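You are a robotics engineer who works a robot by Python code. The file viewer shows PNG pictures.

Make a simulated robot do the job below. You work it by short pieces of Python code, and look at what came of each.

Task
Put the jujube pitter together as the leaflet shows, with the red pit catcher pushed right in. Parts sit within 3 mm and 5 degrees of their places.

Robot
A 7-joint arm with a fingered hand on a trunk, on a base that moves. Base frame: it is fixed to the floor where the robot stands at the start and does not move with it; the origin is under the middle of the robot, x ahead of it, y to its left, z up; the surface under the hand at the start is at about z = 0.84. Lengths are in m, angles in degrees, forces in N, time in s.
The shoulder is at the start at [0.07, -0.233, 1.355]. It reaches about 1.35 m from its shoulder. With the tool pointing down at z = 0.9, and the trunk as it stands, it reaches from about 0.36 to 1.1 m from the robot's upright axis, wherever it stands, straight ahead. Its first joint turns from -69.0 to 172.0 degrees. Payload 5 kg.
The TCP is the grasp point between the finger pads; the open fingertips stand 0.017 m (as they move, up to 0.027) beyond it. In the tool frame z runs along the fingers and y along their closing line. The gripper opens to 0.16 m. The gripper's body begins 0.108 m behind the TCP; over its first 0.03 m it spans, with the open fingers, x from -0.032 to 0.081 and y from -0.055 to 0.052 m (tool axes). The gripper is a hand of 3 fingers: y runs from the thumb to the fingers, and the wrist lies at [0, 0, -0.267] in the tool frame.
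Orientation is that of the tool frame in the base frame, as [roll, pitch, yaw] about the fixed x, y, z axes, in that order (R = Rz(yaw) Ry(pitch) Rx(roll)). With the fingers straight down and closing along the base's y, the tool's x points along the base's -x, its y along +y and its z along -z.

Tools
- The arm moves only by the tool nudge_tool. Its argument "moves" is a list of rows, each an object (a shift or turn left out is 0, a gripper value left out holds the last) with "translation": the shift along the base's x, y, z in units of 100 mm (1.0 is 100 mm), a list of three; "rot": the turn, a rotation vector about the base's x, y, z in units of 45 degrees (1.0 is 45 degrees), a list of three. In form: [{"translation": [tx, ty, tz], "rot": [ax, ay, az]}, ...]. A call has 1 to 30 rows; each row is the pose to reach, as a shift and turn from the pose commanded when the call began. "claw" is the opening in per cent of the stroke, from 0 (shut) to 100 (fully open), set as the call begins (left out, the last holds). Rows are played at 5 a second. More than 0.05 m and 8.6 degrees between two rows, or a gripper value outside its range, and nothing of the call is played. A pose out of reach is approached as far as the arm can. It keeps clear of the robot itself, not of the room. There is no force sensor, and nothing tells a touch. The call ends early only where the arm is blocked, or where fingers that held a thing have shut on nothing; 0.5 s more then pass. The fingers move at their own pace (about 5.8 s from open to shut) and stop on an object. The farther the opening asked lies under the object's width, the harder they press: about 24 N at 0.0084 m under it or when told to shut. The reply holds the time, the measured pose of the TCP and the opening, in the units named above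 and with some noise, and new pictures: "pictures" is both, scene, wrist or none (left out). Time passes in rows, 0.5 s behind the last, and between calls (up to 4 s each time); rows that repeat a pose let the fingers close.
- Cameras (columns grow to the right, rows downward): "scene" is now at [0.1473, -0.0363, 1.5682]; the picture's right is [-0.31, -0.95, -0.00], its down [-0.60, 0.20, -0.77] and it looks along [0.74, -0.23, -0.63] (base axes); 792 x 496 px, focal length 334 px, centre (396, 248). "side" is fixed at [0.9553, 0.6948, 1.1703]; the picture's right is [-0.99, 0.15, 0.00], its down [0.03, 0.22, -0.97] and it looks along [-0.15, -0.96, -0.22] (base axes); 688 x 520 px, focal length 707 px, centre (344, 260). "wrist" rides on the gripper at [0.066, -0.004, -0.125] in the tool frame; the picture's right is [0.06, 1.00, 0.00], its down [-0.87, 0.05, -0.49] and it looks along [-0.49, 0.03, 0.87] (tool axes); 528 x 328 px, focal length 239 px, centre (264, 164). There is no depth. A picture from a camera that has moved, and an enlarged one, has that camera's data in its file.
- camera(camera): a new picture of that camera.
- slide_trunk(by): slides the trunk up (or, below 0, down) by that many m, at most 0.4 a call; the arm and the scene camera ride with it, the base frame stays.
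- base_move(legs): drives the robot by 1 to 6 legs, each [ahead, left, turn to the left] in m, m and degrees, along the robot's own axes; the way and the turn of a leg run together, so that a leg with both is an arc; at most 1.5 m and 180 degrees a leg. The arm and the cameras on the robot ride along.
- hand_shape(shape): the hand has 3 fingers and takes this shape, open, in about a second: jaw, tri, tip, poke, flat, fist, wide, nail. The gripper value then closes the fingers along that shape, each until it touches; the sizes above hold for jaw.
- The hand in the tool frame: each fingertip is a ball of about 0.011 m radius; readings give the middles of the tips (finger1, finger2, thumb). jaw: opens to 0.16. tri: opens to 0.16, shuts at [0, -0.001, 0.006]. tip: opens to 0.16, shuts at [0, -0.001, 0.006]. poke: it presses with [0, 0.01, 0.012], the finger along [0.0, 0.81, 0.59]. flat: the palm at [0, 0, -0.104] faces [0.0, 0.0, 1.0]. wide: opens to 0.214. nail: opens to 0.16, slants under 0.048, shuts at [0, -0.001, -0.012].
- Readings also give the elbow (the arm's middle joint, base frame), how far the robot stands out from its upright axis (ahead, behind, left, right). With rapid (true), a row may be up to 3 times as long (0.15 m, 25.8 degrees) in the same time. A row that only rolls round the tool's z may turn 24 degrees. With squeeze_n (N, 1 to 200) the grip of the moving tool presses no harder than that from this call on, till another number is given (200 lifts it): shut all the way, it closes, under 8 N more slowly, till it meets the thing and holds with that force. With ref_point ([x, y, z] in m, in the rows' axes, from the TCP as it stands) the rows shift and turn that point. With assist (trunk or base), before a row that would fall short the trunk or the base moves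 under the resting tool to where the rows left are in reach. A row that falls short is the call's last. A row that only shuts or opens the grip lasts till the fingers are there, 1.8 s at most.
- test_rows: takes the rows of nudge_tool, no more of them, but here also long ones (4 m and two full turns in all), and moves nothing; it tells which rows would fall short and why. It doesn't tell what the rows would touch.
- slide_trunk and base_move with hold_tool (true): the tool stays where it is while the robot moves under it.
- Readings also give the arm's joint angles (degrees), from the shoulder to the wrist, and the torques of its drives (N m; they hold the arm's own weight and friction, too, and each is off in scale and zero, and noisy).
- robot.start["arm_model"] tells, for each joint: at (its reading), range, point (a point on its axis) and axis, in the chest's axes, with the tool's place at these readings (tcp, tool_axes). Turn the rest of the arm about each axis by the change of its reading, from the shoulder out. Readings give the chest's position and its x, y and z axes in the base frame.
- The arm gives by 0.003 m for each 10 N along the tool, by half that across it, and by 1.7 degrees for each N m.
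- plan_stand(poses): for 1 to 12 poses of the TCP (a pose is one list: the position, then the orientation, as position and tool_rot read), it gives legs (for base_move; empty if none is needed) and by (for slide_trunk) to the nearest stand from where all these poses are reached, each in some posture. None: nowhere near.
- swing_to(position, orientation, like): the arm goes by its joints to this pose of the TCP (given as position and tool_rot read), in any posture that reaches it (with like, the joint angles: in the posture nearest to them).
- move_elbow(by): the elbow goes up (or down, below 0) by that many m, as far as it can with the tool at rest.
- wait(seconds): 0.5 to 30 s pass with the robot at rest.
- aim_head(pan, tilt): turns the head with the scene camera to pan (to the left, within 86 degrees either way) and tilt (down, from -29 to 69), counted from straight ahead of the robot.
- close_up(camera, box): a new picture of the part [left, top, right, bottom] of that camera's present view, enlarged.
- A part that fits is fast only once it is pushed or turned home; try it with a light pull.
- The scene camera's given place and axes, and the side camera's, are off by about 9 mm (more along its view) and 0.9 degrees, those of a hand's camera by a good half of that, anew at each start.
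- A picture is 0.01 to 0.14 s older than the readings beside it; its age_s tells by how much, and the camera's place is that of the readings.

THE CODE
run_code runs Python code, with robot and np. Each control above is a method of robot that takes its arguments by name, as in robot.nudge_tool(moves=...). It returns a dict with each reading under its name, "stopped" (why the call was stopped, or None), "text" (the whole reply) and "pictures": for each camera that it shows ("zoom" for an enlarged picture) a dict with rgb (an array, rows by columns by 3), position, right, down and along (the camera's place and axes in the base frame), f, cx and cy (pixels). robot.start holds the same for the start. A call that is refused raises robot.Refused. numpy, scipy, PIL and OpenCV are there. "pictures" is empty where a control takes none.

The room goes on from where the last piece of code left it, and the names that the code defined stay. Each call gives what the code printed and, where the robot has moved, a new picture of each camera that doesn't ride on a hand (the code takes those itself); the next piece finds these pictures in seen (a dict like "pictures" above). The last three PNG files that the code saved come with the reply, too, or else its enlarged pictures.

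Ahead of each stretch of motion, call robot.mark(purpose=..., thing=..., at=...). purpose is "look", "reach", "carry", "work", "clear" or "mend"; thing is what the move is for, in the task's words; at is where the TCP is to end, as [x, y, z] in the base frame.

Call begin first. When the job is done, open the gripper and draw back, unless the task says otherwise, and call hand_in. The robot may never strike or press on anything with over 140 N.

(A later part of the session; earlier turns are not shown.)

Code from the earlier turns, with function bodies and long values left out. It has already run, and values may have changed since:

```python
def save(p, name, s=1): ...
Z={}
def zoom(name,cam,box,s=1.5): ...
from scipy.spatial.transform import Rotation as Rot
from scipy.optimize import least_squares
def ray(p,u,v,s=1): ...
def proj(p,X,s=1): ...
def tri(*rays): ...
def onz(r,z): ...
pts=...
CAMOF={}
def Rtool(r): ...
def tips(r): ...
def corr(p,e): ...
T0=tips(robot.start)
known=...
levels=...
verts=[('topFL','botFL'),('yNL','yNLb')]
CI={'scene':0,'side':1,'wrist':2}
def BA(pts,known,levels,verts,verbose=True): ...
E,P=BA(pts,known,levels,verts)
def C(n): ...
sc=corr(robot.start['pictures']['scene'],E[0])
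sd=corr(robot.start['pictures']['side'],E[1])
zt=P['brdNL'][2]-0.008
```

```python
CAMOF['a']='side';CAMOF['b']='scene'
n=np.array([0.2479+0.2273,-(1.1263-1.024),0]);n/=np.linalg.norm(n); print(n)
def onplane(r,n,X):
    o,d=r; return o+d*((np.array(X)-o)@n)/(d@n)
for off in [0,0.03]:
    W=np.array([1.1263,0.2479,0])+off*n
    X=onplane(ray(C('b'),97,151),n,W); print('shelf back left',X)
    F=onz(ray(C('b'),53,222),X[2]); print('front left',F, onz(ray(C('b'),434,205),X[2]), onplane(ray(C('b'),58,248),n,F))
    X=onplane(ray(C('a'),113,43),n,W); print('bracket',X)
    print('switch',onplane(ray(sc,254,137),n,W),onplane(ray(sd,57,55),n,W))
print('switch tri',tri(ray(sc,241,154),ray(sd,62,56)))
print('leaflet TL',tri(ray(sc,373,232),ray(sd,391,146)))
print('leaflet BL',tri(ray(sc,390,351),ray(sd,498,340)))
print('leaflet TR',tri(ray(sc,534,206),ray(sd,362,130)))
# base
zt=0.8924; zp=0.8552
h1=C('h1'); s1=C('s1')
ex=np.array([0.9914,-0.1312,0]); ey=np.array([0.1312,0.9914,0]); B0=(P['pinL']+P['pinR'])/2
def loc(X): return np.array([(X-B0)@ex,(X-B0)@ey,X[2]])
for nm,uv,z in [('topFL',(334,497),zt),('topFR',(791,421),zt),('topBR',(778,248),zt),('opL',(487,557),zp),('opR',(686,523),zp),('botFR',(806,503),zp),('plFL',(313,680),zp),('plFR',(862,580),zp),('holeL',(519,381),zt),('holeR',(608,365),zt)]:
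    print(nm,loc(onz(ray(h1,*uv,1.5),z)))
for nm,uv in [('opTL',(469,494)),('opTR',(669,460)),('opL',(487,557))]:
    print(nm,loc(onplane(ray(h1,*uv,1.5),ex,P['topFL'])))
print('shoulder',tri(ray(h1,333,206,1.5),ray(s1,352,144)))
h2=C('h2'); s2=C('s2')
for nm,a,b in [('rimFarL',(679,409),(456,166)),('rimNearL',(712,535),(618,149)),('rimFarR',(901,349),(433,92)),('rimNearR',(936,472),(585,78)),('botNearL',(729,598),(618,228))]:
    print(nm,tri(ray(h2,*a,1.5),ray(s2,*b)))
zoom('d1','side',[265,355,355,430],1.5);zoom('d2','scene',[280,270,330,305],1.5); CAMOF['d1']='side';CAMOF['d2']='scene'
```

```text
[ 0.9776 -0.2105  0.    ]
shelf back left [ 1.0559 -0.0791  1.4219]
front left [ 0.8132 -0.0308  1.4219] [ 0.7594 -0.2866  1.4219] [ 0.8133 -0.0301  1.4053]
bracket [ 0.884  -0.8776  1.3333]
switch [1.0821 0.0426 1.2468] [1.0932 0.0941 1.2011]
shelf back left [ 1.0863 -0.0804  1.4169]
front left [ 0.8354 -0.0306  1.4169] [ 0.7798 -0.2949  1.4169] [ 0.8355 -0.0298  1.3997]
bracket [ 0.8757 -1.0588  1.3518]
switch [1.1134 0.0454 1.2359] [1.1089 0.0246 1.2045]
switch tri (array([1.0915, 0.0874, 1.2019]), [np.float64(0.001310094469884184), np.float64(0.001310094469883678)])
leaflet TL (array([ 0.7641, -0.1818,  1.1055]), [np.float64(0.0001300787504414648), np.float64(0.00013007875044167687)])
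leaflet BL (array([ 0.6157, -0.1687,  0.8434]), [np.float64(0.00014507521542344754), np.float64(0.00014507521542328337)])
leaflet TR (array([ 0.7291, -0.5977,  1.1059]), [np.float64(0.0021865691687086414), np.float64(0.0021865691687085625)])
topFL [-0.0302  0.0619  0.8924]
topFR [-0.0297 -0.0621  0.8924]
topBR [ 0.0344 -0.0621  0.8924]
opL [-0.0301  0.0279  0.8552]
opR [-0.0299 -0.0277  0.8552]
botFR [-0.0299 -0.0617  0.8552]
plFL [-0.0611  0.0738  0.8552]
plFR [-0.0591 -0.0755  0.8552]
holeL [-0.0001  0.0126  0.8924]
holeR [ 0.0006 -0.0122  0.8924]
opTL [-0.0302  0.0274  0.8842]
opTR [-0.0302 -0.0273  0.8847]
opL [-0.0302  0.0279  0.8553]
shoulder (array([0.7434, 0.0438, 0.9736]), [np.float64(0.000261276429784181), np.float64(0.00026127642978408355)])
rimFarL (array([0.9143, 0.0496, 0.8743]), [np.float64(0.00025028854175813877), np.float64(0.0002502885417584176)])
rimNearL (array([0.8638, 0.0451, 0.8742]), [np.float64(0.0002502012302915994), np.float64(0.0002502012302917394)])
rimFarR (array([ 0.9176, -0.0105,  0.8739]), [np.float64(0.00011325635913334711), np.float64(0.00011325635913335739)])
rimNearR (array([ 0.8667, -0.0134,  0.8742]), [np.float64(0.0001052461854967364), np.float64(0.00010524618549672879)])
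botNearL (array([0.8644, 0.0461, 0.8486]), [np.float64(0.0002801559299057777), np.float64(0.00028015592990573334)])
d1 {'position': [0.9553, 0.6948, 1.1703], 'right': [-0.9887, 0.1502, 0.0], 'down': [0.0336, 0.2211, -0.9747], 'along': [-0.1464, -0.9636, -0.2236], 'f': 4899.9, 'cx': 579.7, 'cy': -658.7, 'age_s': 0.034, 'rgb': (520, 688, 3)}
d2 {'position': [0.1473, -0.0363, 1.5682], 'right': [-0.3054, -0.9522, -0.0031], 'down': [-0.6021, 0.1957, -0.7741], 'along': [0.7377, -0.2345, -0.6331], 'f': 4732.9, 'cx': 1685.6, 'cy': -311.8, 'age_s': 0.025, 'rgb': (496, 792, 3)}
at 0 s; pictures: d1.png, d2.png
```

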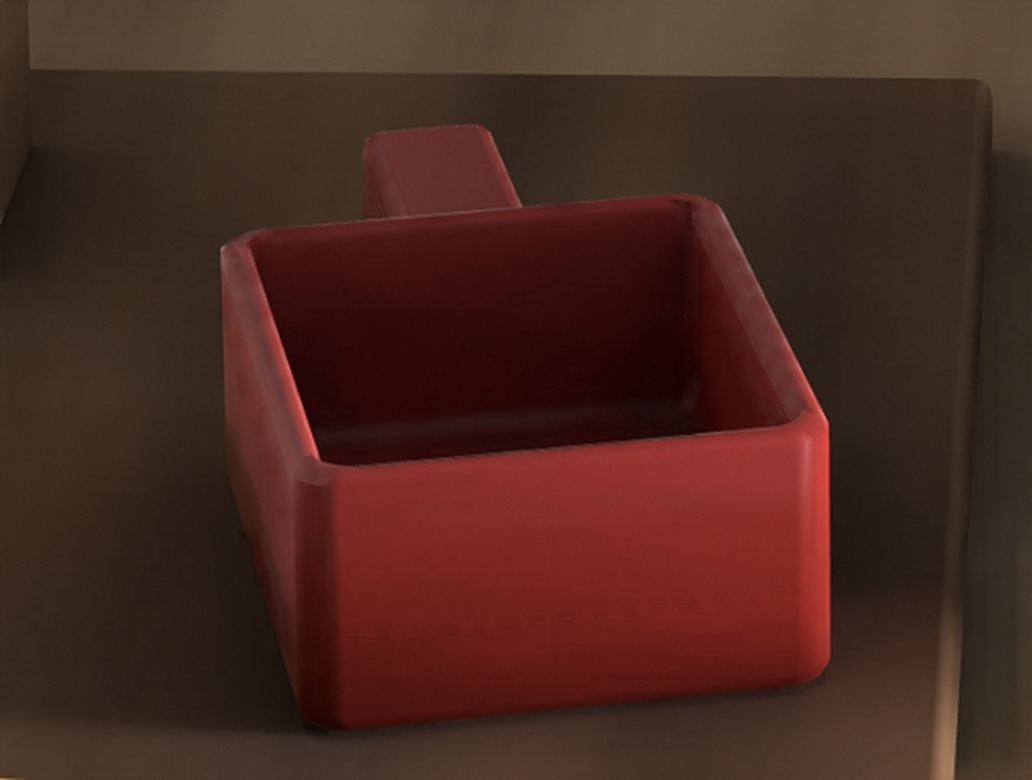

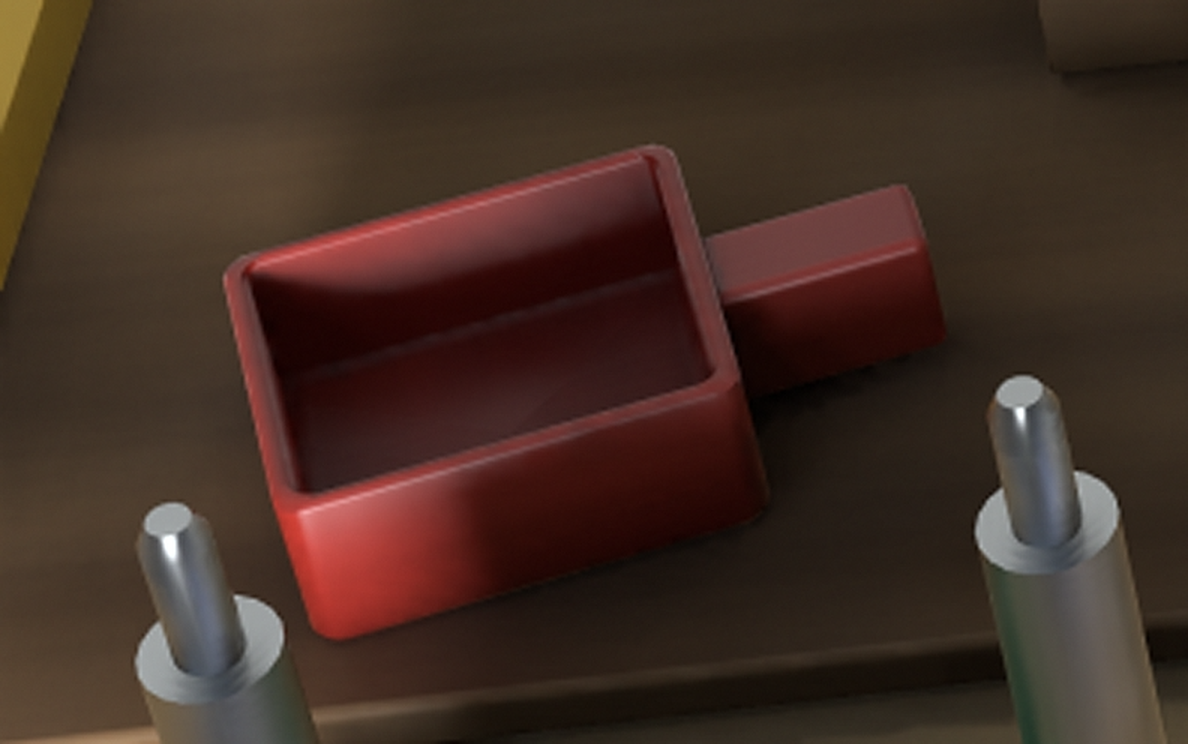

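```python
AM=robot.start['arm_model']
def FK(q,r=None):
    r=r or robot.start
    R=np.eye(3);t=np.zeros(3);Pj=[]
    for i in range(7):
        p=np.array(AM['point'][i]);a=np.array(AM['axis'][i]);a/=np.linalg.norm(a)
        Pj.append(R@p+t)
        Ri=Rot.from_rotvec(a*np.radians(q[i]-AM['at'][i])).as_matrix()
        t=R@(p-Ri@p)+t;R=R@Ri
    A=np.array(r['chest axes']).T;c=np.array(r['chest position'])
    return c+A@(R@np.array(AM['tcp'])+t),A@R@np.array(AM['tool_axes']).T,c+np.array(Pj)@A.T
R0=np.diag([-1.,1,-1])
def Rpsi(psi): return Rot.from_euler('z',psi,degrees=True).as_matrix()@R0
rng=np.array(AM['range'])
def IK(p,R,q0,ez=None):
    def f(q):
        a,b,J=FK(q); r=list((a-p)*100)+list(Rot.from_matrix(b@R.T).as_rotvec()*30)+list((q-q0)*0.0005)
        if ez is not None: r.append((J[3][2]-ez)*3)
        return r
    s=least_squares(f,np.clip(q0,rng[:,0]+.01,rng[:,1]-.01),bounds=(rng[:,0],rng[:,1])); a,b,J=FK(s.x)
    return s.x,np.linalg.norm(a-p),J
q0=np.array(robot.start['joint angles'])
print(FK(q0))
poses={'drawer':([0.891,0.007,0.868],93),'dplace':([0.678,0.006,0.876],-7.5),'dpush':([0.59,-0.03,0.876],-7.5),'cup':([0.996,0.14,0.87],75),'cupplace':([0.738,-0.002,0.91],82.5),'bar':([0.965,0.094,0.866],-16),'barplace':([0.738,-0.002,1.02],82.5),'pl':([0.958,-0.088,0.965],0),'plup':([0.958,-0.088,1.015],0),'plplace':([0.738,-0.002,1.12],0)}
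for k,(p,psi) in poses.items():
    for ez in [None,1.3,1.1]:
        q,e,J=IK(np.array(p),Rpsi(psi),q0,ez); print(k,ez,np.round(q),round(e,4),'elbow',J[3],'j5',J[4])
cmdp=np.array(robot.start['position']);cmdR=R0.copy()
def row(p,R): return {'translation':((np.array(p)-cmdp)*10).tolist(),'rot':(np.degrees(Rot.from_matrix(R@cmdR.T).as_rotvec())/45).tolist()}
print(robot.test_rows(moves=[row(p,Rpsi(s)) for p,s in poses.values()])['text'])
```

```text
(array([ 0.6378, -0.2804,  1.0894]), array([[-1.    ,  0.0001,  0.0032],
       [ 0.0001,  1.    , -0.0033],
       [-0.0032, -0.0033, -1.    ]]), array([[ 0.0698, -0.1445,  1.3558],
       [ 0.0698, -0.2324,  1.3558],
       [ 0.1672, -0.3643,  1.3947],
       [ 0.4247, -0.6494,  1.4863],
       [ 0.619 , -0.2725,  1.4483],
       [ 0.6369, -0.2795,  1.3561],
       [ 0.6371, -0.2797,  1.3011]]))
drawer None [ 101.    6. -130.   73.  -55.   21.  -23.] 0.0 elbow [ 0.6258 -0.2655  1.4373] j5 [0.8596 0.0184 1.2228]
drawer 1.3 [ 85.  12. -97.  67. -80.  -2. -38.] 0.0 elbow [ 0.6237 -0.3165  1.3005] j5 [0.893  0.0055 1.2289]
drawer 1.1 [ 82.  13. -91.  66. -84.  -6. -40.] 0.0002 elbow [ 0.6204 -0.3179  1.2761] j5 [0.8987 0.0008 1.2282]
dplace None [  92.   20. -108.  105.  -73.   -3.   92.] 0.0 elbow [ 0.6087 -0.395   1.3611] j5 [0.6826 0.0055 1.2368]
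dplace 1.3 [ 85.  22. -98. 104. -82.  -7.  90.] 0.0 elbow [ 0.602  -0.4073  1.3001] j5 [0.6898 0.0044 1.2362]
dplace 1.1 [ 83.  22. -95. 104. -84.  -8.  89.] 0.0002 elbow [ 0.5996 -0.4091  1.2849] j5 [0.6916 0.0037 1.2357]
dpush None [  91.   25. -108.  118.  -74.   -7.  100.] 0.0 elbow [ 0.594  -0.4377  1.3573] j5 [ 0.6016 -0.0296  1.2362]
dpush 1.3 [ 85.  27. -99. 118. -82. -10.  98.] 0.0 elbow [ 0.5859 -0.4501  1.3001] j5 [ 0.606  -0.0297  1.2356]
dpush 1.1 [ 83.  27. -97. 118. -84. -10.  98.] 0.0002 elbow [ 0.5832 -0.4522  1.2854] j5 [ 0.6072 -0.0301  1.2352]
cup None [  94.  -17. -147.   36.  -50.   47.   -7.] 0.0 elbow [ 0.603  -0.0521  1.3607] j5 [0.9324 0.1657 1.2014]
cup 1.3 [  87.  -19. -135.   19.  -69.   40.  -28.] 0.0 elbow [ 0.5897 -0.0233  1.3018] j5 [0.9514 0.181  1.2089]
cup 1.1 [  83.  -23. -141.    8.  -72.   46.  -33.] 0.0001 elbow [0.5705 0.009  1.2672] j5 [0.9505 0.1898 1.2023]
cupplace None [ 100.   18. -116.   99.  -66.    6.   -2.] 0.0 elbow [ 0.6087 -0.3738  1.4364] j5 [ 0.7282 -0.0004  1.2704]
cupplace 1.3 [ 86.  21. -95.  97. -84.  -4.  -7.] 0.0 elbow [ 0.6048 -0.4033  1.3177] j5 [ 0.7446 -0.0038  1.2706]
cupplace 1.1 [ 86.  22. -95.  97. -84.  -4.  -7.] 0.0002 elbow [ 0.6047 -0.4035  1.3172] j5 [ 0.7446 -0.0041  1.2705]
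bar None [  91.   -5. -119.   44.  -70.   21.   68.] 0.0 elbow [ 0.6261 -0.1472  1.3446] j5 [0.9381 0.1146 1.2206]
bar 1.3 [  85.   -4. -101.   38.  -79.    6.   59.] 0.0 elbow [ 0.6242 -0.1521  1.3006] j5 [0.9588 0.1006 1.2265]
bar 1.1 [ 81.  -4. -89.  34. -84.  -6.  54.] 0.0001 elbow [ 0.6208 -0.1513  1.2742] j5 [0.9713 0.0857 1.2262]
barplace None [ 107.   20. -111.  102.  -72.   13.   -1.] 0.0 elbow [ 0.5915 -0.387   1.5002] j5 [0.7178 0.0011 1.3787]
barplace 1.3 [ 97.  22. -98. 100. -84.   6.  -4.] 0.0001 elbow [ 0.6018 -0.4048  1.4204] j5 [ 0.7283 -0.0003  1.3803]
barplace 1.1 [ 97.  22. -98. 100. -84.   6.  -4.] 0.0003 elbow [ 0.6017 -0.4051  1.4199] j5 [ 0.7283 -0.0005  1.3802]
pl None [  99.   14. -115.   63.  -73.   18.   50.] 0.0 elbow [ 0.619  -0.3338  1.4266] j5 [ 0.9357 -0.0694  1.3213]
pl 1.3 [ 92.  16. -98.  60. -84.   5.  44.] 0.0001 elbow [ 0.6209 -0.3466  1.3661] j5 [ 0.9518 -0.0818  1.3255]
pl 1.1 [ 92.  16. -98.  60. -84.   5.  44.] 0.0002 elbow [ 0.6209 -0.347   1.3657] j5 [ 0.9518 -0.0821  1.3253]
plup None [ 102.   14. -114.   64.  -76.   20.   50.] 0.0 elbow [ 0.6141 -0.3355  1.4556] j5 [ 0.9337 -0.0674  1.3704]
plup 1.3 [  97.   15. -102.   61.  -84.   10.   46.] 0.0001 elbow [ 0.6184 -0.346   1.4109] j5 [ 0.9456 -0.0761  1.3743]
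plup 1.1 [  97.   15. -102.   61.  -84.   10.   46.] 0.0002 elbow [ 0.6183 -0.3463  1.4106] j5 [ 0.9456 -0.0763  1.3741]
plplace None [ 109.   21. -102.  101.  -82.   16.   79.] 0.0 elbow [ 0.5808 -0.3995  1.5226] j5 [0.7119 0.003  1.4771]
plplace 1.3 [107.  21. -99. 101. -84.  15.  79.] 0.0002 elbow [ 0.584  -0.4017  1.51  ] j5 [0.7136 0.0026 1.4774]
plplace 1.1 [107.  21. -99. 101. -84.  15.  79.] 0.0003 elbow [ 0.5841 -0.402   1.5096] j5 [0.7136 0.0023 1.4773]
every row is in reach
fingertips at the last pose, as now bent (base frame): [[0.722, 0.089, 1.114], [0.752, 0.089, 1.114], [0.737, -0.093, 1.116]]
at 0 s; pictures: scene, side
```

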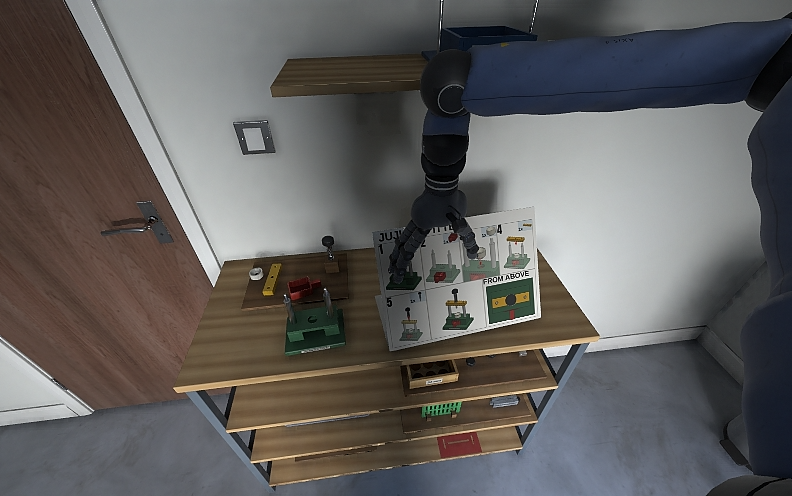

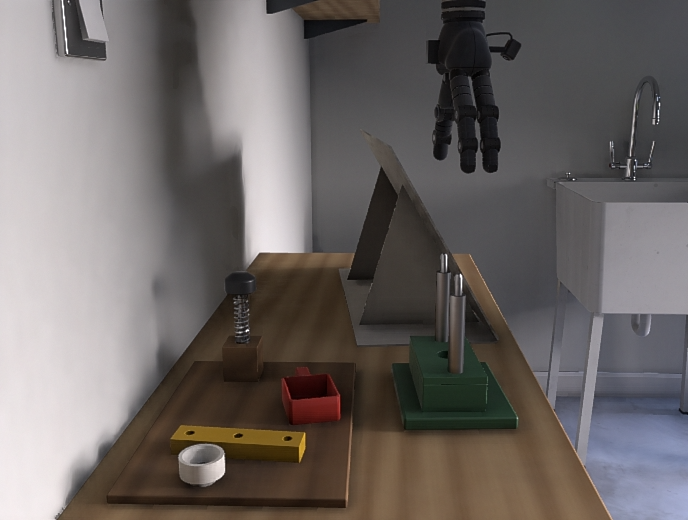

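```python
from scipy.interpolate import CubicSpline, PchipInterpolator
a=C('a')
b2=onz(ray(a,429,61),1.402); b2w=onz(ray(a,231,62),1.402); print(b2,b2w,onz(ray(a,467,70),1.402))
nw=np.array([0.9776,-0.2105,0]); tw=np.array([0.2105,0.9776,0])
b2b=onplane(ray(a,231,121),tw,b2w); print(b2b); print('bracket1',onz(ray(a,113,43),b2b[2]))
b1=onz(ray(a,113,43),b2b[2]); print(onplane(ray(a,268,0),tw,b1))
def sdbox(X,c,A,h):
    q=np.abs((X-c)@A)-h; return np.linalg.norm(np.maximum(q,0),axis=-1)+np.minimum(q.max(-1),0)
AW=np.stack([nw,tw,[0,0,1]],1); AB=np.stack([ex,ey,[0,0,1]],1)
def sdcap(X,a,b,r):
    a=np.array(a);b=np.array(b);t=np.clip((X-a)@(b-a)/((b-a)@(b-a)),0,1); return np.linalg.norm(X-a-t[:,None]*(b-a),axis=1)-r
lu=np.array([0.7641,-0.1818,1.1055])-np.array([0.6157,-0.1687,0.8434]); lw=np.array([-0.035,-0.416,0]); AL=np.stack([lu/np.linalg.norm(lu),lw/np.linalg.norm(lw),np.cross(lu,lw)/np.linalg.norm(np.cross(lu,lw))],1)
OB={'shelf':lambda X:sdbox(X,np.array([0.818,-0.03,1.411])+nw*0.125-tw*0.4,AW,np.array([0.125,0.4,0.01])),
'wall':lambda X:-(X-np.array([1.1263,0.2479,0]))@nw,
'switch':lambda X:sdbox(X,np.array([1.083,0.045,1.245]),AW,np.array([0.02,0.045,0.045])),
'bracket':lambda X:sdcap(X,b1,b1-nw*0.21+np.array([0,0,1.395-b1[2]]),0.006),
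'postL':lambda X:sdcap(X,[*P['pinL'][:2],0.89],[*P['pinL'][:2],0.988],0.008),
'postR':lambda X:sdcap(X,[*P['pinR'][:2],0.89],[*P['pinR'][:2],0.988],0.008),
'house':lambda X:sdbox(X,np.array([*B0[:2],0.866])+0.002*ex,AB,np.array([0.032,0.062,0.0264])),
'leaf':lambda X:sdbox(X,np.array([0.6157,-0.1687,0.8434])+lu/2+lw/2,AL,np.array([0.151,0.21,0.003])),
'plunger':lambda X:sdcap(X,[0.958,-0.088,0.86],[0.958,-0.088,0.958],0.022)}
def body(p,R,w,J=None):
    S=[]
    def cap(a,b,r,n=6):
        for t in np.linspace(0,1,n): S.append([*(np.array(a)*(1-t)+np.array(b)*t),r])
    T=lambda v:p+R@np.array(v)
    yt=w/2+0.011
    for x,sg in [(0.015,1),(-0.015,1),(0,-1)]:
        cap(T([x,sg*yt,0.014]),T([x,sg*yt,-0.02]),0.0115);cap(T([x,sg*yt,-0.02]),T([x,sg*(0.5*yt+0.032),-0.06]),0.014);cap(T([x,sg*(0.5*yt+0.032),-0.06]),T([x,sg*0.04,-0.1]),0.015)
    cap(T([0,-0.022,-0.135]),T([0,0.022,-0.135]),0.037,3);cap(T([0.066,-0.004,-0.128]),T([0.072,-0.004,-0.14]),0.022,2)
    cap(T([0,0,-0.16]),T([0,0,-0.267]),0.04)
    if J is not None: cap(J[5],J[4],0.043,4);cap(J[4],J[3],0.05,16)
    return np.array(S)
def path(wps,v=0.15,w=35,nmin=3):
    # wps: [x,y,z,psi]; smooth, eased, from the commanded pose
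    W=np.array([[*cmdp,cmdpsi]]+[list(x) for x in wps],float)
    d=np.maximum(np.linalg.norm(np.diff(W[:,:3],axis=0),axis=1)/v,np.abs(np.diff(W[:,3]))/w)+1e-6
    s=np.r_[0,np.cumsum(d)]; f=PchipInterpolator(s,W)
    n=max(nmin,int(np.ceil(s[-1]*5))+2); k=np.arange(n)+0.5
    vel=np.minimum(1,np.minimum(k/2,(n-k)/2.5)); return f(np.cumsum(vel)/vel.sum()*s[-1])
cmdpsi=0.; last=robot.start
def check(W,w,de=0.08):
    q=np.array(last['joint angles']); out={}
    ws=np.broadcast_to(w,len(W))
    for i,x in enumerate(W):
        q,e,J=IK(x[:3],Rpsi(x[3]),q,x[2]+0.40+de); S=body(x[:3],Rpsi(x[3]),ws[i],J)
        for k,f in OB.items():
            d=(f(S[:,:3])-S[:,3]).min()
            if k not in out or d<out[k][0]: out[k]=(round(float(d),3),i)
    print(len(W),'rows',out)
LOG=[]
def show(r):
    print({k:r[k] for k in ['stopped','t','position','tool_rot','width','fingertips','joint angles','joint torques','elbow','chest position']})
def play(W,**kw):
    global cmdp,cmdR,cmdpsi,last
    r=robot.nudge_tool(moves=[row(x[:3],Rpsi(x[3])) for x in W],**kw)
    cmdp=np.array(W[-1][:3]);cmdpsi=float(W[-1][3]);cmdR=Rpsi(cmdpsi);last=r;LOG.append((cmdp,cmdpsi,r))
    show(r); print('err mm',np.round((np.array(r['position'])-cmdp)*1000,1),'deg',np.round(np.degrees(Rot.from_matrix(Rtool(r)@cmdR.T).as_rotvec()),2))
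    return r
W=path([[0.655,-0.10,1.075,25],[0.71,0.08,1.05,60],[0.81,0.135,0.985,85],[0.88,0.06,0.935,93],[0.891,0.008,0.92,93.5]],v=0.18)
check(W,np.maximum(0.075,0.16-np.arange(len(W))*0.0055)); print(np.linalg.norm(np.diff(W[:,:3],axis=0),axis=1).max(),np.abs(np.diff(W[:,3])).max())
print(robot.test_rows(moves=[row(x[:3],Rpsi(x[3])) for x in W])['text'])
d1=C('d1');d2=C('d2')
for nm,uv in [('a',(250,255)),('b',(640,146)),('c',(305,515)),('d',(720,390)),('e',(223,280)),('f',(275,500)),('g',(678,165)),('h',(738,370)),('hend',(915,210))]: print(nm,onz(ray(d2,*uv,1.5),0.8745))
for nm,uv in [('a',(345,729)),('b',(808,684))]: print(nm,onz(ray(d1,*uv,1.5),0.8485))
```

```text
[ 0.5191 -1.6875  1.402 ] [ 0.7233 -1.719   1.402 ] [ 0.4602 -1.7797  1.402 ]
[ 0.7243 -1.7192  1.3431]
bracket1 [ 0.8796 -0.9735  1.3431]
[ 0.7704 -0.95    1.3708]
21 rows {'shelf': (0.022, 17), 'wall': (0.11, 20), 'switch': (0.121, 20), 'bracket': (0.378, 0), 'postL': (0.034, 10), 'postR': (0.044, 8), 'house': (0.048, 17), 'leaf': (0.032, 5), 'plunger': (0.064, 20)}
0.04084186776650934 7.836097446612882
every row is in reach
fingertips at the last pose, as now bent (base frame): [[0.801, -0.011, 0.914], [0.799, 0.019, 0.914], [0.981, 0.015, 0.916]]
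a [0.9145 0.0468 0.8745]
b [ 0.9184 -0.007   0.8745]
c [0.8622 0.0439 0.8745]
d [ 0.8669 -0.0114  0.8745]
e [0.9108 0.0508 0.8745]
f [0.8663 0.0475 0.8745]
g [ 0.9127 -0.0115  0.8745]
h [ 0.8699 -0.0142  0.8745]
hend [ 0.8927 -0.0416  0.8745]
a [0.911  0.05   0.8485]
b [0.8657 0.0475 0.8485]
at 0 s; pictures: scene, side
```

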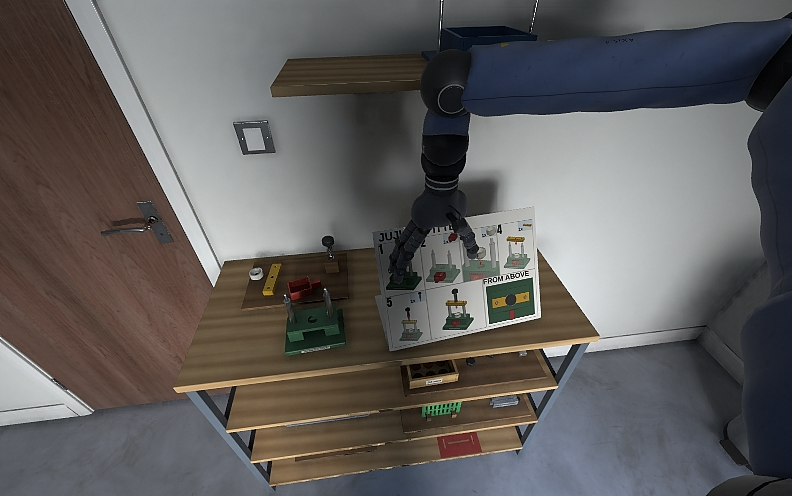

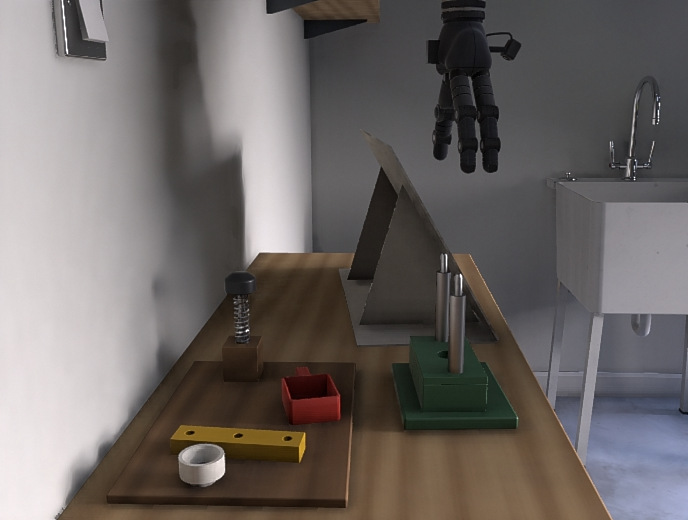

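```python
bw=np.array([0.818,-0.03,1.343])+nw*0.25-tw*0.1
OB['bracket']=lambda X:sdcap(X,bw,bw-nw*0.21+np.array([0,0,0.052]),0.01)
W=path([[0.655,-0.10,1.075,25],[0.71,0.08,1.05,60],[0.80,0.135,0.985,83],[0.865,0.105,0.94,92]],v=0.18)
check(W,np.maximum(0.075,0.16-np.arange(len(W))*0.0055),de=0.16)
robot.mark(purpose='reach',thing='red pit catcher',at=[0.891,0.008,0.875])
r=play(W,claw=47,pictures='wrist')
def keep(name,p,cam): Z[name]=p;CAMOF[name]=cam
keep('w1',r['pictures']['wrist'],'wrist'); save(Z['w1'],'w1.png',2.5); RD={'1':r}
```

```text
19 rows {'shelf': (0.036, 18), 'wall': (0.156, 18), 'switch': (0.163, 18), 'bracket': (0.092, 18), 'postL': (0.033, 11), 'postR': (0.047, 8), 'house': (0.049, 18), 'leaf': (0.033, 5), 'plunger': (0.145, 18)}
{'stopped': None, 't': 5.0, 'position': [0.8637, 0.1066, 0.9412], 'tool_rot': [-180.0, 0.1, -87.9], 'width': 0.0748, 'fingertips': [[0.0151, 0.0477, 0.0064], [-0.0157, 0.0473, 0.0053], [-0.0002, -0.0497, 0.004]], 'joint angles': [105.7, 0.7, -125.5, 75.6, -58.9, 23.3, -15.5], 'joint torques': [56.28, 1.9, 12.14, -6.15, -0.32, -0.22, -1.18], 'elbow': [0.6167, -0.2106, 1.4868], 'chest position': [0.0071, -0.0021, 1.3542]}
err mm [-1.3  1.6  1.2] deg [0.1 0.  0.1]
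at 5 s; pictures: scene, side, w1.png
```

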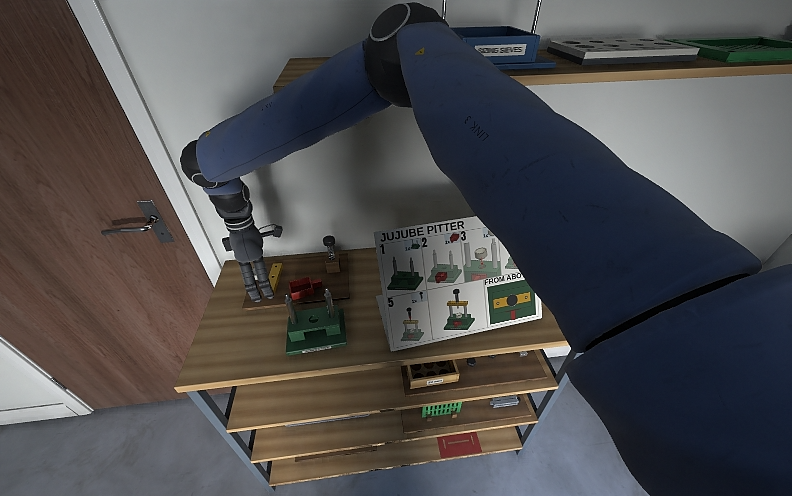

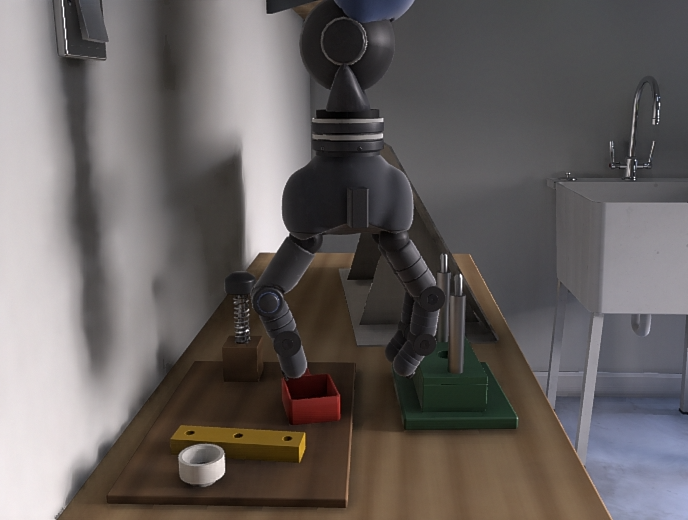

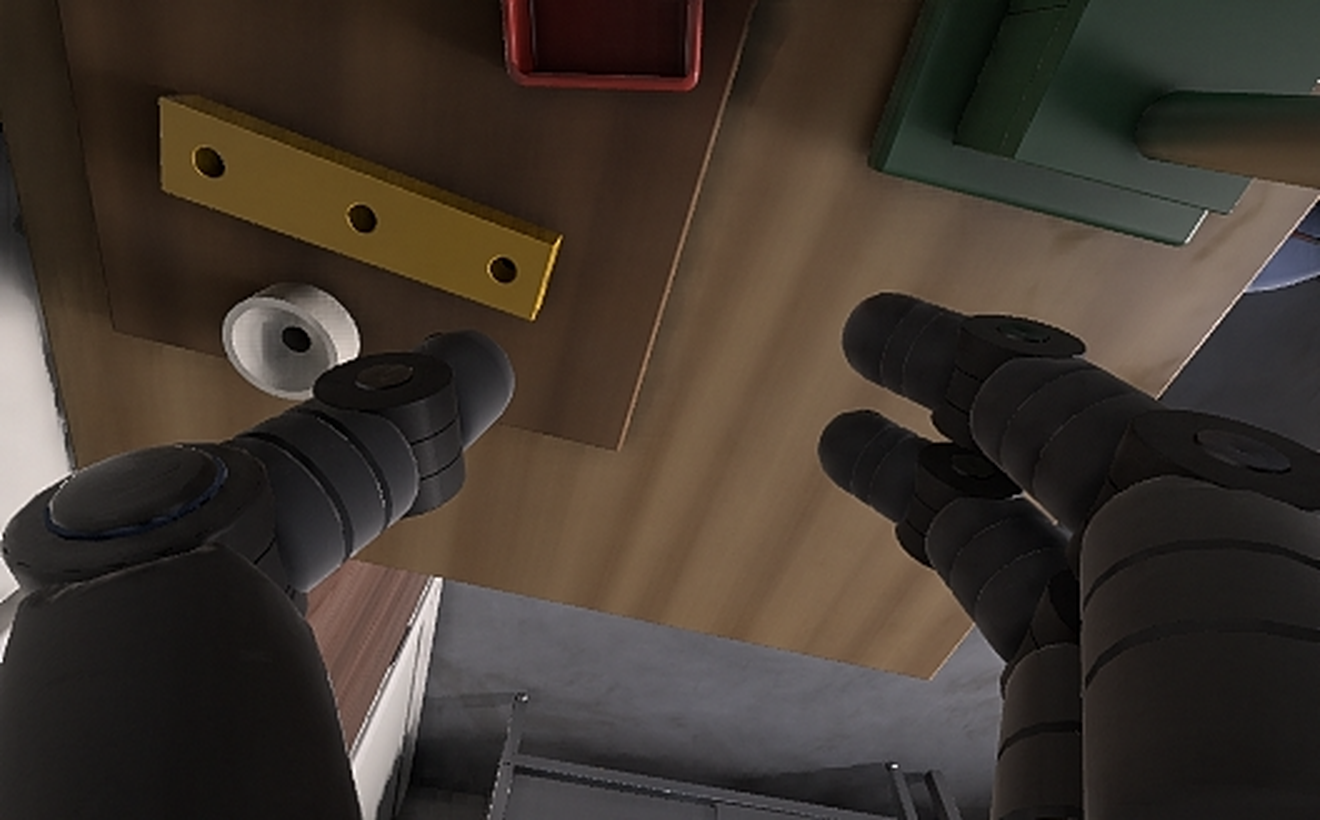

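```python
def zoom(name,cam,box,s=1.5,gam=None):
    r=robot.close_up(camera=cam, box=[int(b) for b in box]); p=r['pictures']['zoom']; keep(name,p,cam)
    q=dict(p)
    if gam: q['rgb']=255*(p['rgb']/255.)**gam
    save(q,name+'.png',s); return r
r=zoom('g1','side',[255,270,455,400],1.5,0.6); print([k for k in r]); print(r['text'])
zoom('g2','scene',[215,255,305,310],1.5,0.6); print(Z['g2']['position'],Z['g2']['along'])
for i in range(4):
    p=robot.camera(camera='wrist')['pictures']['wrist']; print(p['position'],p['along'],p['right'])
r=zoom('g3','wrist',[30,25,270,190],2.5,0.8)
T1=tips(RD['1']); print(T1)
for n,s in [('g1',1.5),('g2',1.5),('w1',2.5)]: print(n,proj(C(n),T1,s))
for k in ['y1','y2','y3','brdNL','cup']: print(k,proj(C('g3'),P[k],2.5))
```

```text
['stopped', 'text', '3.44 times; it has an f, cx and cy of its own', 'pictures']
3.44 times; it has an f, cx and cy of its own
[ 0.1496 -0.0313  1.5683] [ 0.7367 -0.2366 -0.6334]
[0.871  0.0393 1.0668] [-0.0486  0.4886 -0.8712] [-0.995  -0.0995 -0.0003]
[0.871  0.0393 1.0668] [-0.0486  0.4886 -0.8712] [-0.995  -0.0995 -0.0003]
[0.871  0.0393 1.0668] [-0.0486  0.4886 -0.8712] [-0.995  -0.0995 -0.0003]
[0.871  0.0393 1.0668] [-0.0486  0.4886 -0.8712] [-0.995  -0.0995 -0.0003]
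[[0.8166 0.0898 0.9348]
 [0.8159 0.1206 0.9359]
 [0.9134 0.1086 0.9372]]
g1 [[726.9288 479.2126]
 [770.2169 535.5737]
 [201.6997 536.9537]]
g2 [[737.6783 533.163 ]
 [570.8725 570.5858]
 [621.4361 223.2029]]
w1 [[866.5677 341.2772]
 [839.0337 451.9249]
 [457.4851 380.1563]]
y1 [339.1203 222.352 ]
y2 [632.8515 330.5441]
y3 [902.8544 429.993 ]
brdNL [1127.7902  777.9893]
cup [475.6785 582.0786]
at 5 s; pictures: g1.png, g2.png, g3.png
```

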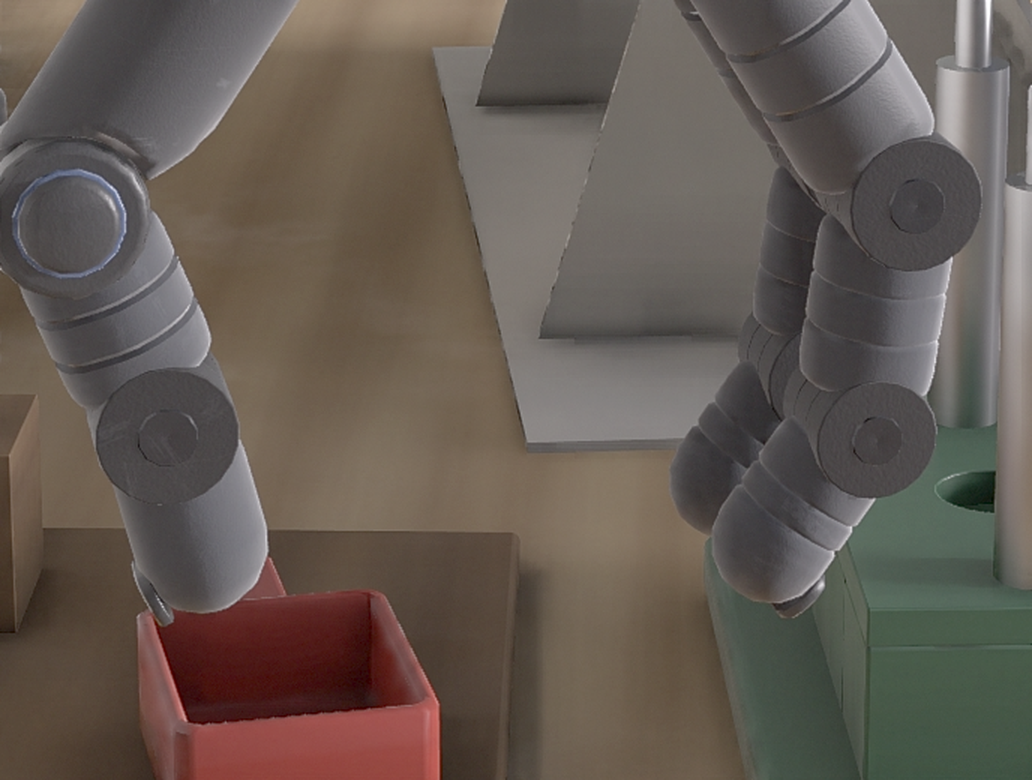

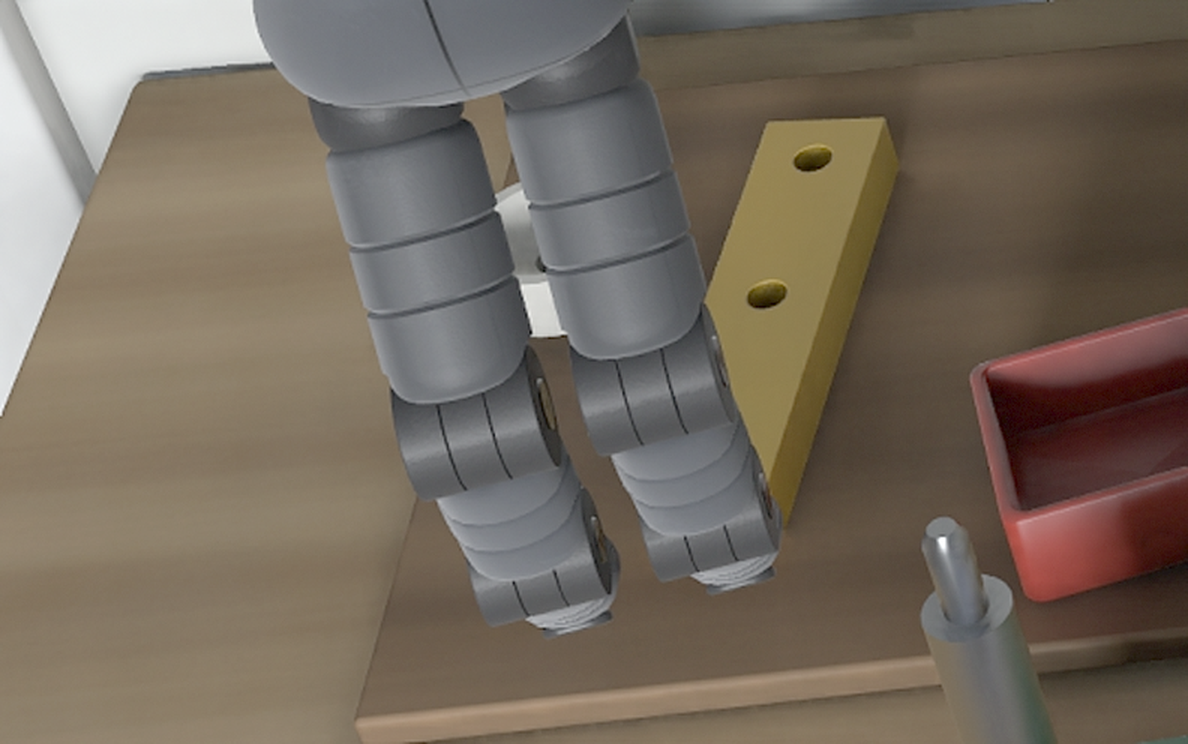

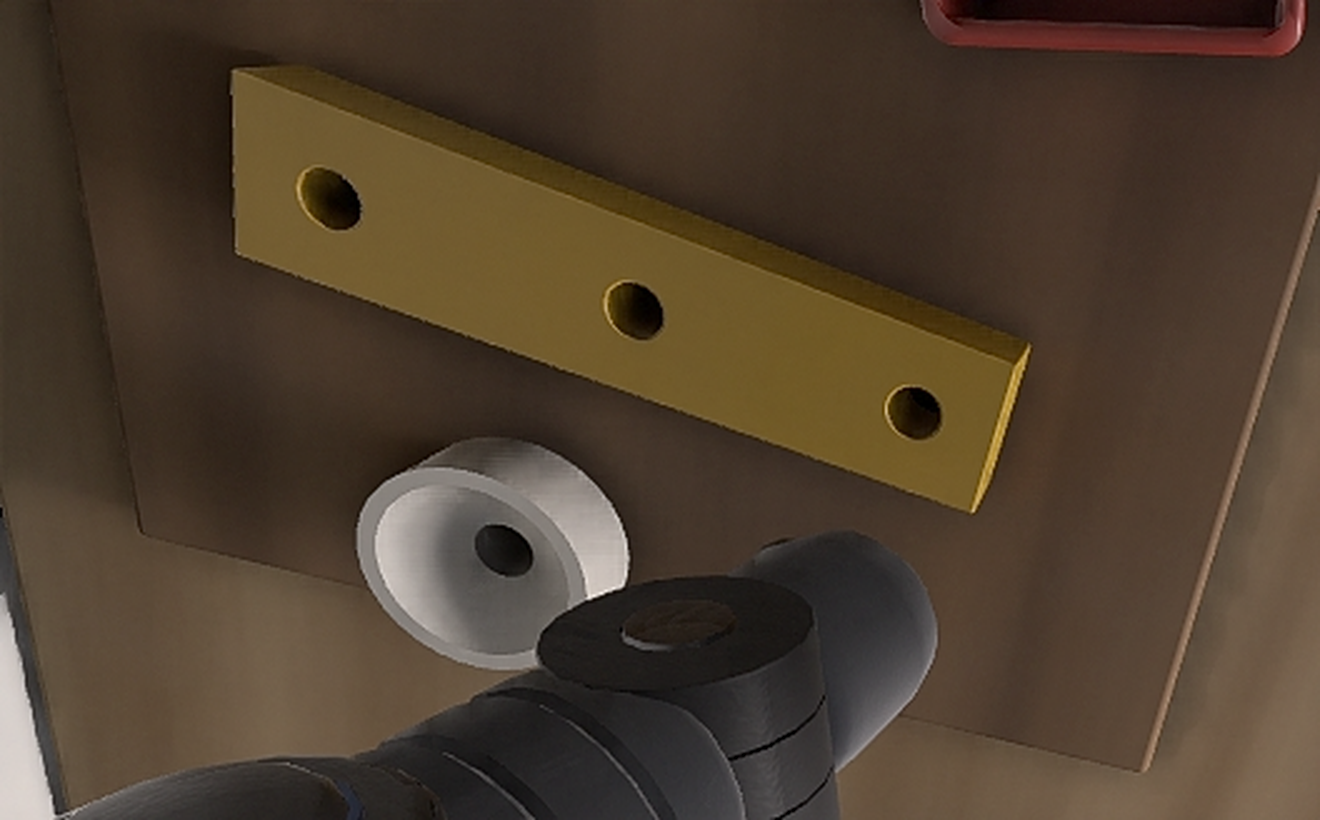

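```python
known+=[('g1',724,480,1.5,T1[0]),('g1',770,547,1.5,T1[1]),('g1',206,550,1.5,T1[2]),('w1',888,340,2.5,T1[0]),('w1',858,450,2.5,T1[1]),('w1',468,378,2.5,T1[2])]
def add(n,s,**kw):
    for k,(u,v) in kw.items(): pts.setdefault(k,[]).append((n,u,v,s))
add('g3',2.5,y1=(328.5,198),y2=(633.5,309.5),y3=(913,412),yNL=(973,512),yNR=(1015,366),yFL=(237,253),yFR=(232,70),cup=(472,567),brdNL=(1146,772))
add('g2',1.5,y1=(812.5,158),y2=(767,294),pinL=(941,527))
VIEW={n:'0' for n in Z}; VIEW.update({'w1':'1','g1':'1','g2':'1','g3':'1'})
def BA(verbose=True):
    global E,P,DV
    names=list(pts); used=sorted({o[0] for k in names for o in pts[k]}|{o[0] for o in known})
    vs=sorted({(CAMOF[n],VIEW[n]) for n in used if CAMOF[n]!='side'}); nv=len(vs)
    X0=np.array([tri(*[ray(C(n),u,w,s) for n,u,w,s in pts[k]])[0] for k in names])
    def res(x):
        E=x[:18].reshape(3,6); D=dict(zip(vs,x[18:18+6*nv].reshape(-1,6))); P=dict(zip(names,x[18+6*nv:].reshape(-1,3)))
        Cc={n:corr(Z[n],E[CI[CAMOF[n]]]+D.get((CAMOF[n],VIEW[n]),0)) for n in used}
        r=[]
        def e(n,u,v,s,X):
            c=Cc[n];d=X-c['position'];z=d@c['along']
            return np.array([d@c['right']-z*(u/s-c['cx'])/c['f'],d@c['down']-z*(v/s-c['cy'])/c['f']])
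        for k in names:
            for o in pts[k]: r+=list(e(*o,P[k])/0.0003)
        for o in known: r+=list(e(*o)/0.001)
        for L in levels:
            z=np.array([P[k][2] for k in L]); r+=list((z-z.mean())/0.0003)
        for a,b in verts: r+=list((P[a]-P[b])[:2]/0.0003)
        for i,sc in enumerate([1,1,0.55]):
            r+=list(E[i,:3]/(sc*np.array([0.005,0.005,0.008])))+list(E[i,3:]/np.radians(0.55*sc))
        for d in D.values(): r+=list(d[:3]/0.0005)+list(d[3:]/np.radians(0.07))
        return np.array(r)
    s=least_squares(res,np.r_[E.ravel(),np.zeros(6*nv),X0.ravel()],loss='soft_l1',f_scale=2,x_scale=0.01)
    E=s.x[:18].reshape(3,6); DV=dict(zip(vs,s.x[18:18+6*nv].reshape(-1,6))); P=dict(zip(names,s.x[18+6*nv:].reshape(-1,3)))
    if verbose:
        print('cost',s.cost); print(np.c_[E[:,:3]*1000,np.degrees(E[:,3:])].round(2)); print({k:(v[:3]*1000).round(1).tolist() for k,v in DV.items()})
        for k in names: print(k,P[k],[float(round(1000*np.linalg.norm(np.cross(P[k]-o,d)),1)) for o,d in [ray(C(n),u,v,s_) for n,u,v,s_ in pts[k]]])
        for n,u,v,s_,X in known:
            o,d=ray(C(n),u,v,s_); print(n,round(1000*np.linalg.norm(np.cross(X-o,d)),1),end='; ')
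        print()
DV={}
def C(n): return corr(Z[n],E[CI[CAMOF[n]]]+DV.get((CAMOF[n],VIEW.get(n)),0))
def keep(name,p,cam): Z[name]=p;CAMOF[name]=cam;VIEW[name]=str(len(LOG))
BA()
def body(p,R,w,J=None):
    S=[]
    def cap(a,b,r,n=6):
        for t in np.linspace(0,1,n): S.append([*(np.array(a)*(1-t)+np.array(b)*t),r])
    T=lambda v:p+R@np.array(v)
    yt=w/2+0.011; yk=0.35*yt+0.054; yd=0.75*yt+0.031
    for x,sg in [(0.015,1),(-0.015,1),(0,-1)]:
        cap(T([x,sg*yt,0.007]),T([x,sg*yd,-0.014]),0.012);cap(T([x,sg*yd,-0.014]),T([x,sg*yk,-0.055]),0.0135);cap(T([x,sg*yk,-0.055]),T([x,sg*0.04,-0.105]),0.015)
    cap(T([0,-0.022,-0.135]),T([0,0.022,-0.135]),0.037,3);cap(T([0.066,-0.004,-0.128]),T([0.085,-0.004,-0.14]),0.022,2)
    cap(T([0,0,-0.16]),T([0,0,-0.267]),0.04)
    if J is not None: cap(J[5],J[4],0.043,4);cap(J[4],J[3],0.05,16)
    return np.array(S)
h2=C('h2');s2=C('s2');d1=C('d1');d2=C('d2')
for nm,a,b in [('rimFarL',(679,409),(456,166)),('rimNearL',(712,535),(618,149)),('rimFarR',(901,349),(433,92)),('rimNearR',(936,472),(585,78))]:
    print(nm,tri(ray(h2,*a,1.5),ray(s2,*b))[0])
for uv in [(945,46),(1280,56)]: print(onz(ray(C('g3'),*uv,2.5),0.874))
for z in [0.91,0.87]:
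  for de in [0.18,0.12,0.05]: check(np.array([[0.891,0.008,z,93.5]]),0.075,de)
```

```text
cost 24.527585750061164
[[-0.2  -4.33  4.1  -0.03  0.38  1.01]
 [-0.03 -2.59 -2.32 -0.52 -0.15  0.34]
 [-2.66 -0.05  5.14 -0.14 -0.2   0.24]]
{('scene', '0'): [-0.1, -0.0, -0.0], ('scene', '1'): [0.1, -0.0, 0.0], ('wrist', '1'): [-0.1, -0.0, 0.1]}
pinL [0.7436 0.0425 0.9955] [0.2, 0.1, 0.1]
pinR [ 0.7315 -0.0487  0.9956] [0.1, 0.1]
hole [ 0.7386 -0.0033  0.8932] [0.5, 0.5]
topFL [0.7161 0.062  0.8932] [0.0, 0.1]
topBR [ 0.7636 -0.0693  0.8932] [0.0, 0.0]
botFL [0.716 0.062 0.856] [0.1, 0.2]
y1 [1.0096 0.0794 0.8649] [0.1, 0.1, 0.0, 0.0]
y2 [0.9652 0.0921 0.8649] [0.1, 0.1, 0.0, 0.1]
y3 [0.9209 0.1048 0.8648] [0.0, 0.0, 0.1]
yNL [0.9112 0.1218 0.8649] [0.1, 0.1, 0.2]
yNR [0.9036 0.0953 0.8648] [0.2, 0.2, 0.2]
yFL [1.0264 0.0891 0.8649] [0.0, 0.1, 0.0]
yFR [1.0188 0.0624 0.8649] [0.2, 0.1, 0.3]
yNLb [0.9112 0.1219 0.8491] [0.1, 0.1]
cup [0.9961 0.1373 0.8726] [0.3, 0.1, 0.4]
blkNL [ 0.9424 -0.0664  0.891 ] [0.3, 0.3]
blkNR [ 0.9348 -0.1051  0.891 ] [0.2, 0.2]
brdNL [0.8779 0.1846 0.848 ] [0.8, 0.5, 0.2]
brdNR [ 0.823  -0.1094  0.848 ] [0.2, 0.2]
brdFR [ 1.0181 -0.1463  0.8481] [0.0, 0.1]
hndF [ 0.9006 -0.0423  0.8733] [0.2, 0.2]
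hndN [ 0.8876 -0.0431  0.873 ] [0.5, 0.5]
f2 0.1; f2 0.2; f2 0.2; f1 0.7; f1 0.7; g1 1.4; g1 0.6; g1 1.1; w1 0.9; w1 0.3; w1 0.9; 
rimFarL [0.9141 0.0478 0.8752]
rimNearL [0.8636 0.0435 0.8752]
rimFarR [ 0.9174 -0.0121  0.8748]
rimNearR [ 0.8666 -0.0149  0.8751]
[0.9124 0.0493 0.874 ]
[0.8658 0.0461 0.874 ]
1 rows {'shelf': (0.017, 0), 'wall': (0.096, 0), 'switch': (0.122, 0), 'bracket': (0.041, 0), 'postL': (0.056, 0), 'postR': (0.074, 0), 'house': (0.044, 0), 'leaf': (0.155, 0), 'plunger': (0.06, 0)}
1 rows {'shelf': (0.022, 0), 'wall': (0.096, 0), 'switch': (0.122, 0), 'bracket': (0.037, 0), 'postL': (0.056, 0), 'postR': (0.074, 0), 'house': (0.044, 0), 'leaf': (0.155, 0), 'plunger': (0.06, 0)}
1 rows {'shelf': (0.043, 0), 'wall': (0.096, 0), 'switch': (0.122, 0), 'bracket': (0.046, 0), 'postL': (0.056, 0), 'postR': (0.074, 0), 'house': (0.044, 0), 'leaf': (0.155, 0), 'plunger': (0.06, 0)}
1 rows {'shelf': (0.034, 0), 'wall': (0.096, 0), 'switch': (0.132, 0), 'bracket': (0.053, 0), 'postL': (0.056, 0), 'postR': (0.074, 0), 'house': (0.033, 0), 'leaf': (0.169, 0), 'plunger': (0.033, 0)}
1 rows {'shelf': (0.047, 0), 'wall': (0.096, 0), 'switch': (0.13, 0), 'bracket': (0.06, 0), 'postL': (0.056, 0), 'postR': (0.074, 0), 'house': (0.033, 0), 'leaf': (0.15, 0), 'plunger': (0.033, 0)}
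1 rows {'shelf': (0.078, 0), 'wall': (0.096, 0), 'switch': (0.116, 0), 'bracket': (0.08, 0), 'postL': (0.056, 0), 'postR': (0.074, 0), 'house': (0.033, 0), 'leaf': (0.12, 0), 'plunger': (0.033, 0)}
at 5 s; pictures: none, as the robot has not moved
```

```python
b=C('b');a=C('a')
o1,u1=ray(b,58,248);_,u2=ray(b,434,231);n1=np.cross(u1,u2)
for uv in [(467,70),(466,0)]: print(onplane(ray(a,*uv),n1,o1))
for z in [1.395,1.40,1.405]:
    A1=onz(ray(b,58,248),z);A2=onz(ray(b,434,231),z);A3=onz(ray(a,467,70),z); print(z,A1,A2,A3,(A3-A1)@nw,(A2-A1)@nw)
W=path([[0.884,0.07,0.902,93.8],[0.888,0.036,0.882,93.8],[0.8905,0.005,0.872,93.8]],v=0.09)
check(W,0.075,0.2)
r=play(W,pictures='wrist'); keep('w2',r['pictures']['wrist'],'wrist'); save(Z['w2'],'w2.png',2.5)
zoom('g4','side',[235,330,395,440],1.5,0.6)
T2=tips(r);print(T2,proj(C('g4'),T2,1.5),proj(C('w2'),T2,2.5)); print(Z['w2']['position'])
```

```text
[ 0.4585 -1.7839  1.3998]
[ 0.5767 -1.1997  1.4015]
1.395 [ 0.8529 -0.03    1.395 ] [ 0.7947 -0.3019  1.395 ] [ 0.4691 -1.731   1.395 ] -0.017115987304607633 0.0004093819111570637
1.4 [ 0.8328 -0.0302  1.4   ] [ 0.7763 -0.2943  1.4   ] [ 0.4581 -1.7857  1.4   ] 0.0032982244302729074 0.00039761607446054867
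1.405 [ 0.8126 -0.0304  1.405 ] [ 0.7579 -0.2867  1.405 ] [ 0.4472 -1.8405  1.405 ] 0.023712436165154435 0.0003858502377639752
10 rows {'shelf': (0.032, 9), 'wall': (0.096, 9), 'switch': (0.132, 9), 'bracket': (0.052, 9), 'postL': (0.045, 0), 'postR': (0.072, 9), 'house': (0.027, 5), 'leaf': (0.168, 9), 'plunger': (0.034, 9)}
{'stopped': None, 't': 7.2, 'position': [0.8884, 0.0071, 0.8742], 'tool_rot': [179.7, 0.3, -86.4], 'width': 0.0748, 'fingertips': [[0.0151, 0.0477, 0.0064], [-0.0157, 0.0473, 0.0053], [-0.0002, -0.0497, 0.004]], 'joint angles': [100.7, 7.7, -126.8, 74.8, -57.8, 18.9, -24.5], 'joint torques': [58.69, -1.27, 13.05, -4.88, -0.28, -0.31, -1.21], 'elbow': [0.6233, -0.2813, 1.4377], 'chest position': [0.0072, -0.0026, 1.3545]}
err mm [-2.1  2.1  2.2] deg [ 0.28  0.32 -0.2 ]
[[ 0.8417 -0.0109  0.868 ]
 [ 0.8402  0.0198  0.8692]
 [ 0.938   0.0104  0.8699]] [[756.9517 357.7596]
 [796.7241 424.4069]
 [187.3327 437.5135]] [[893.5771 338.6531]
 [863.1192 453.6424]
 [468.0108 381.0549]]
[ 0.8988 -0.0608  0.9989]
at 7 s; pictures: scene, side, w2.png, g4.png
```

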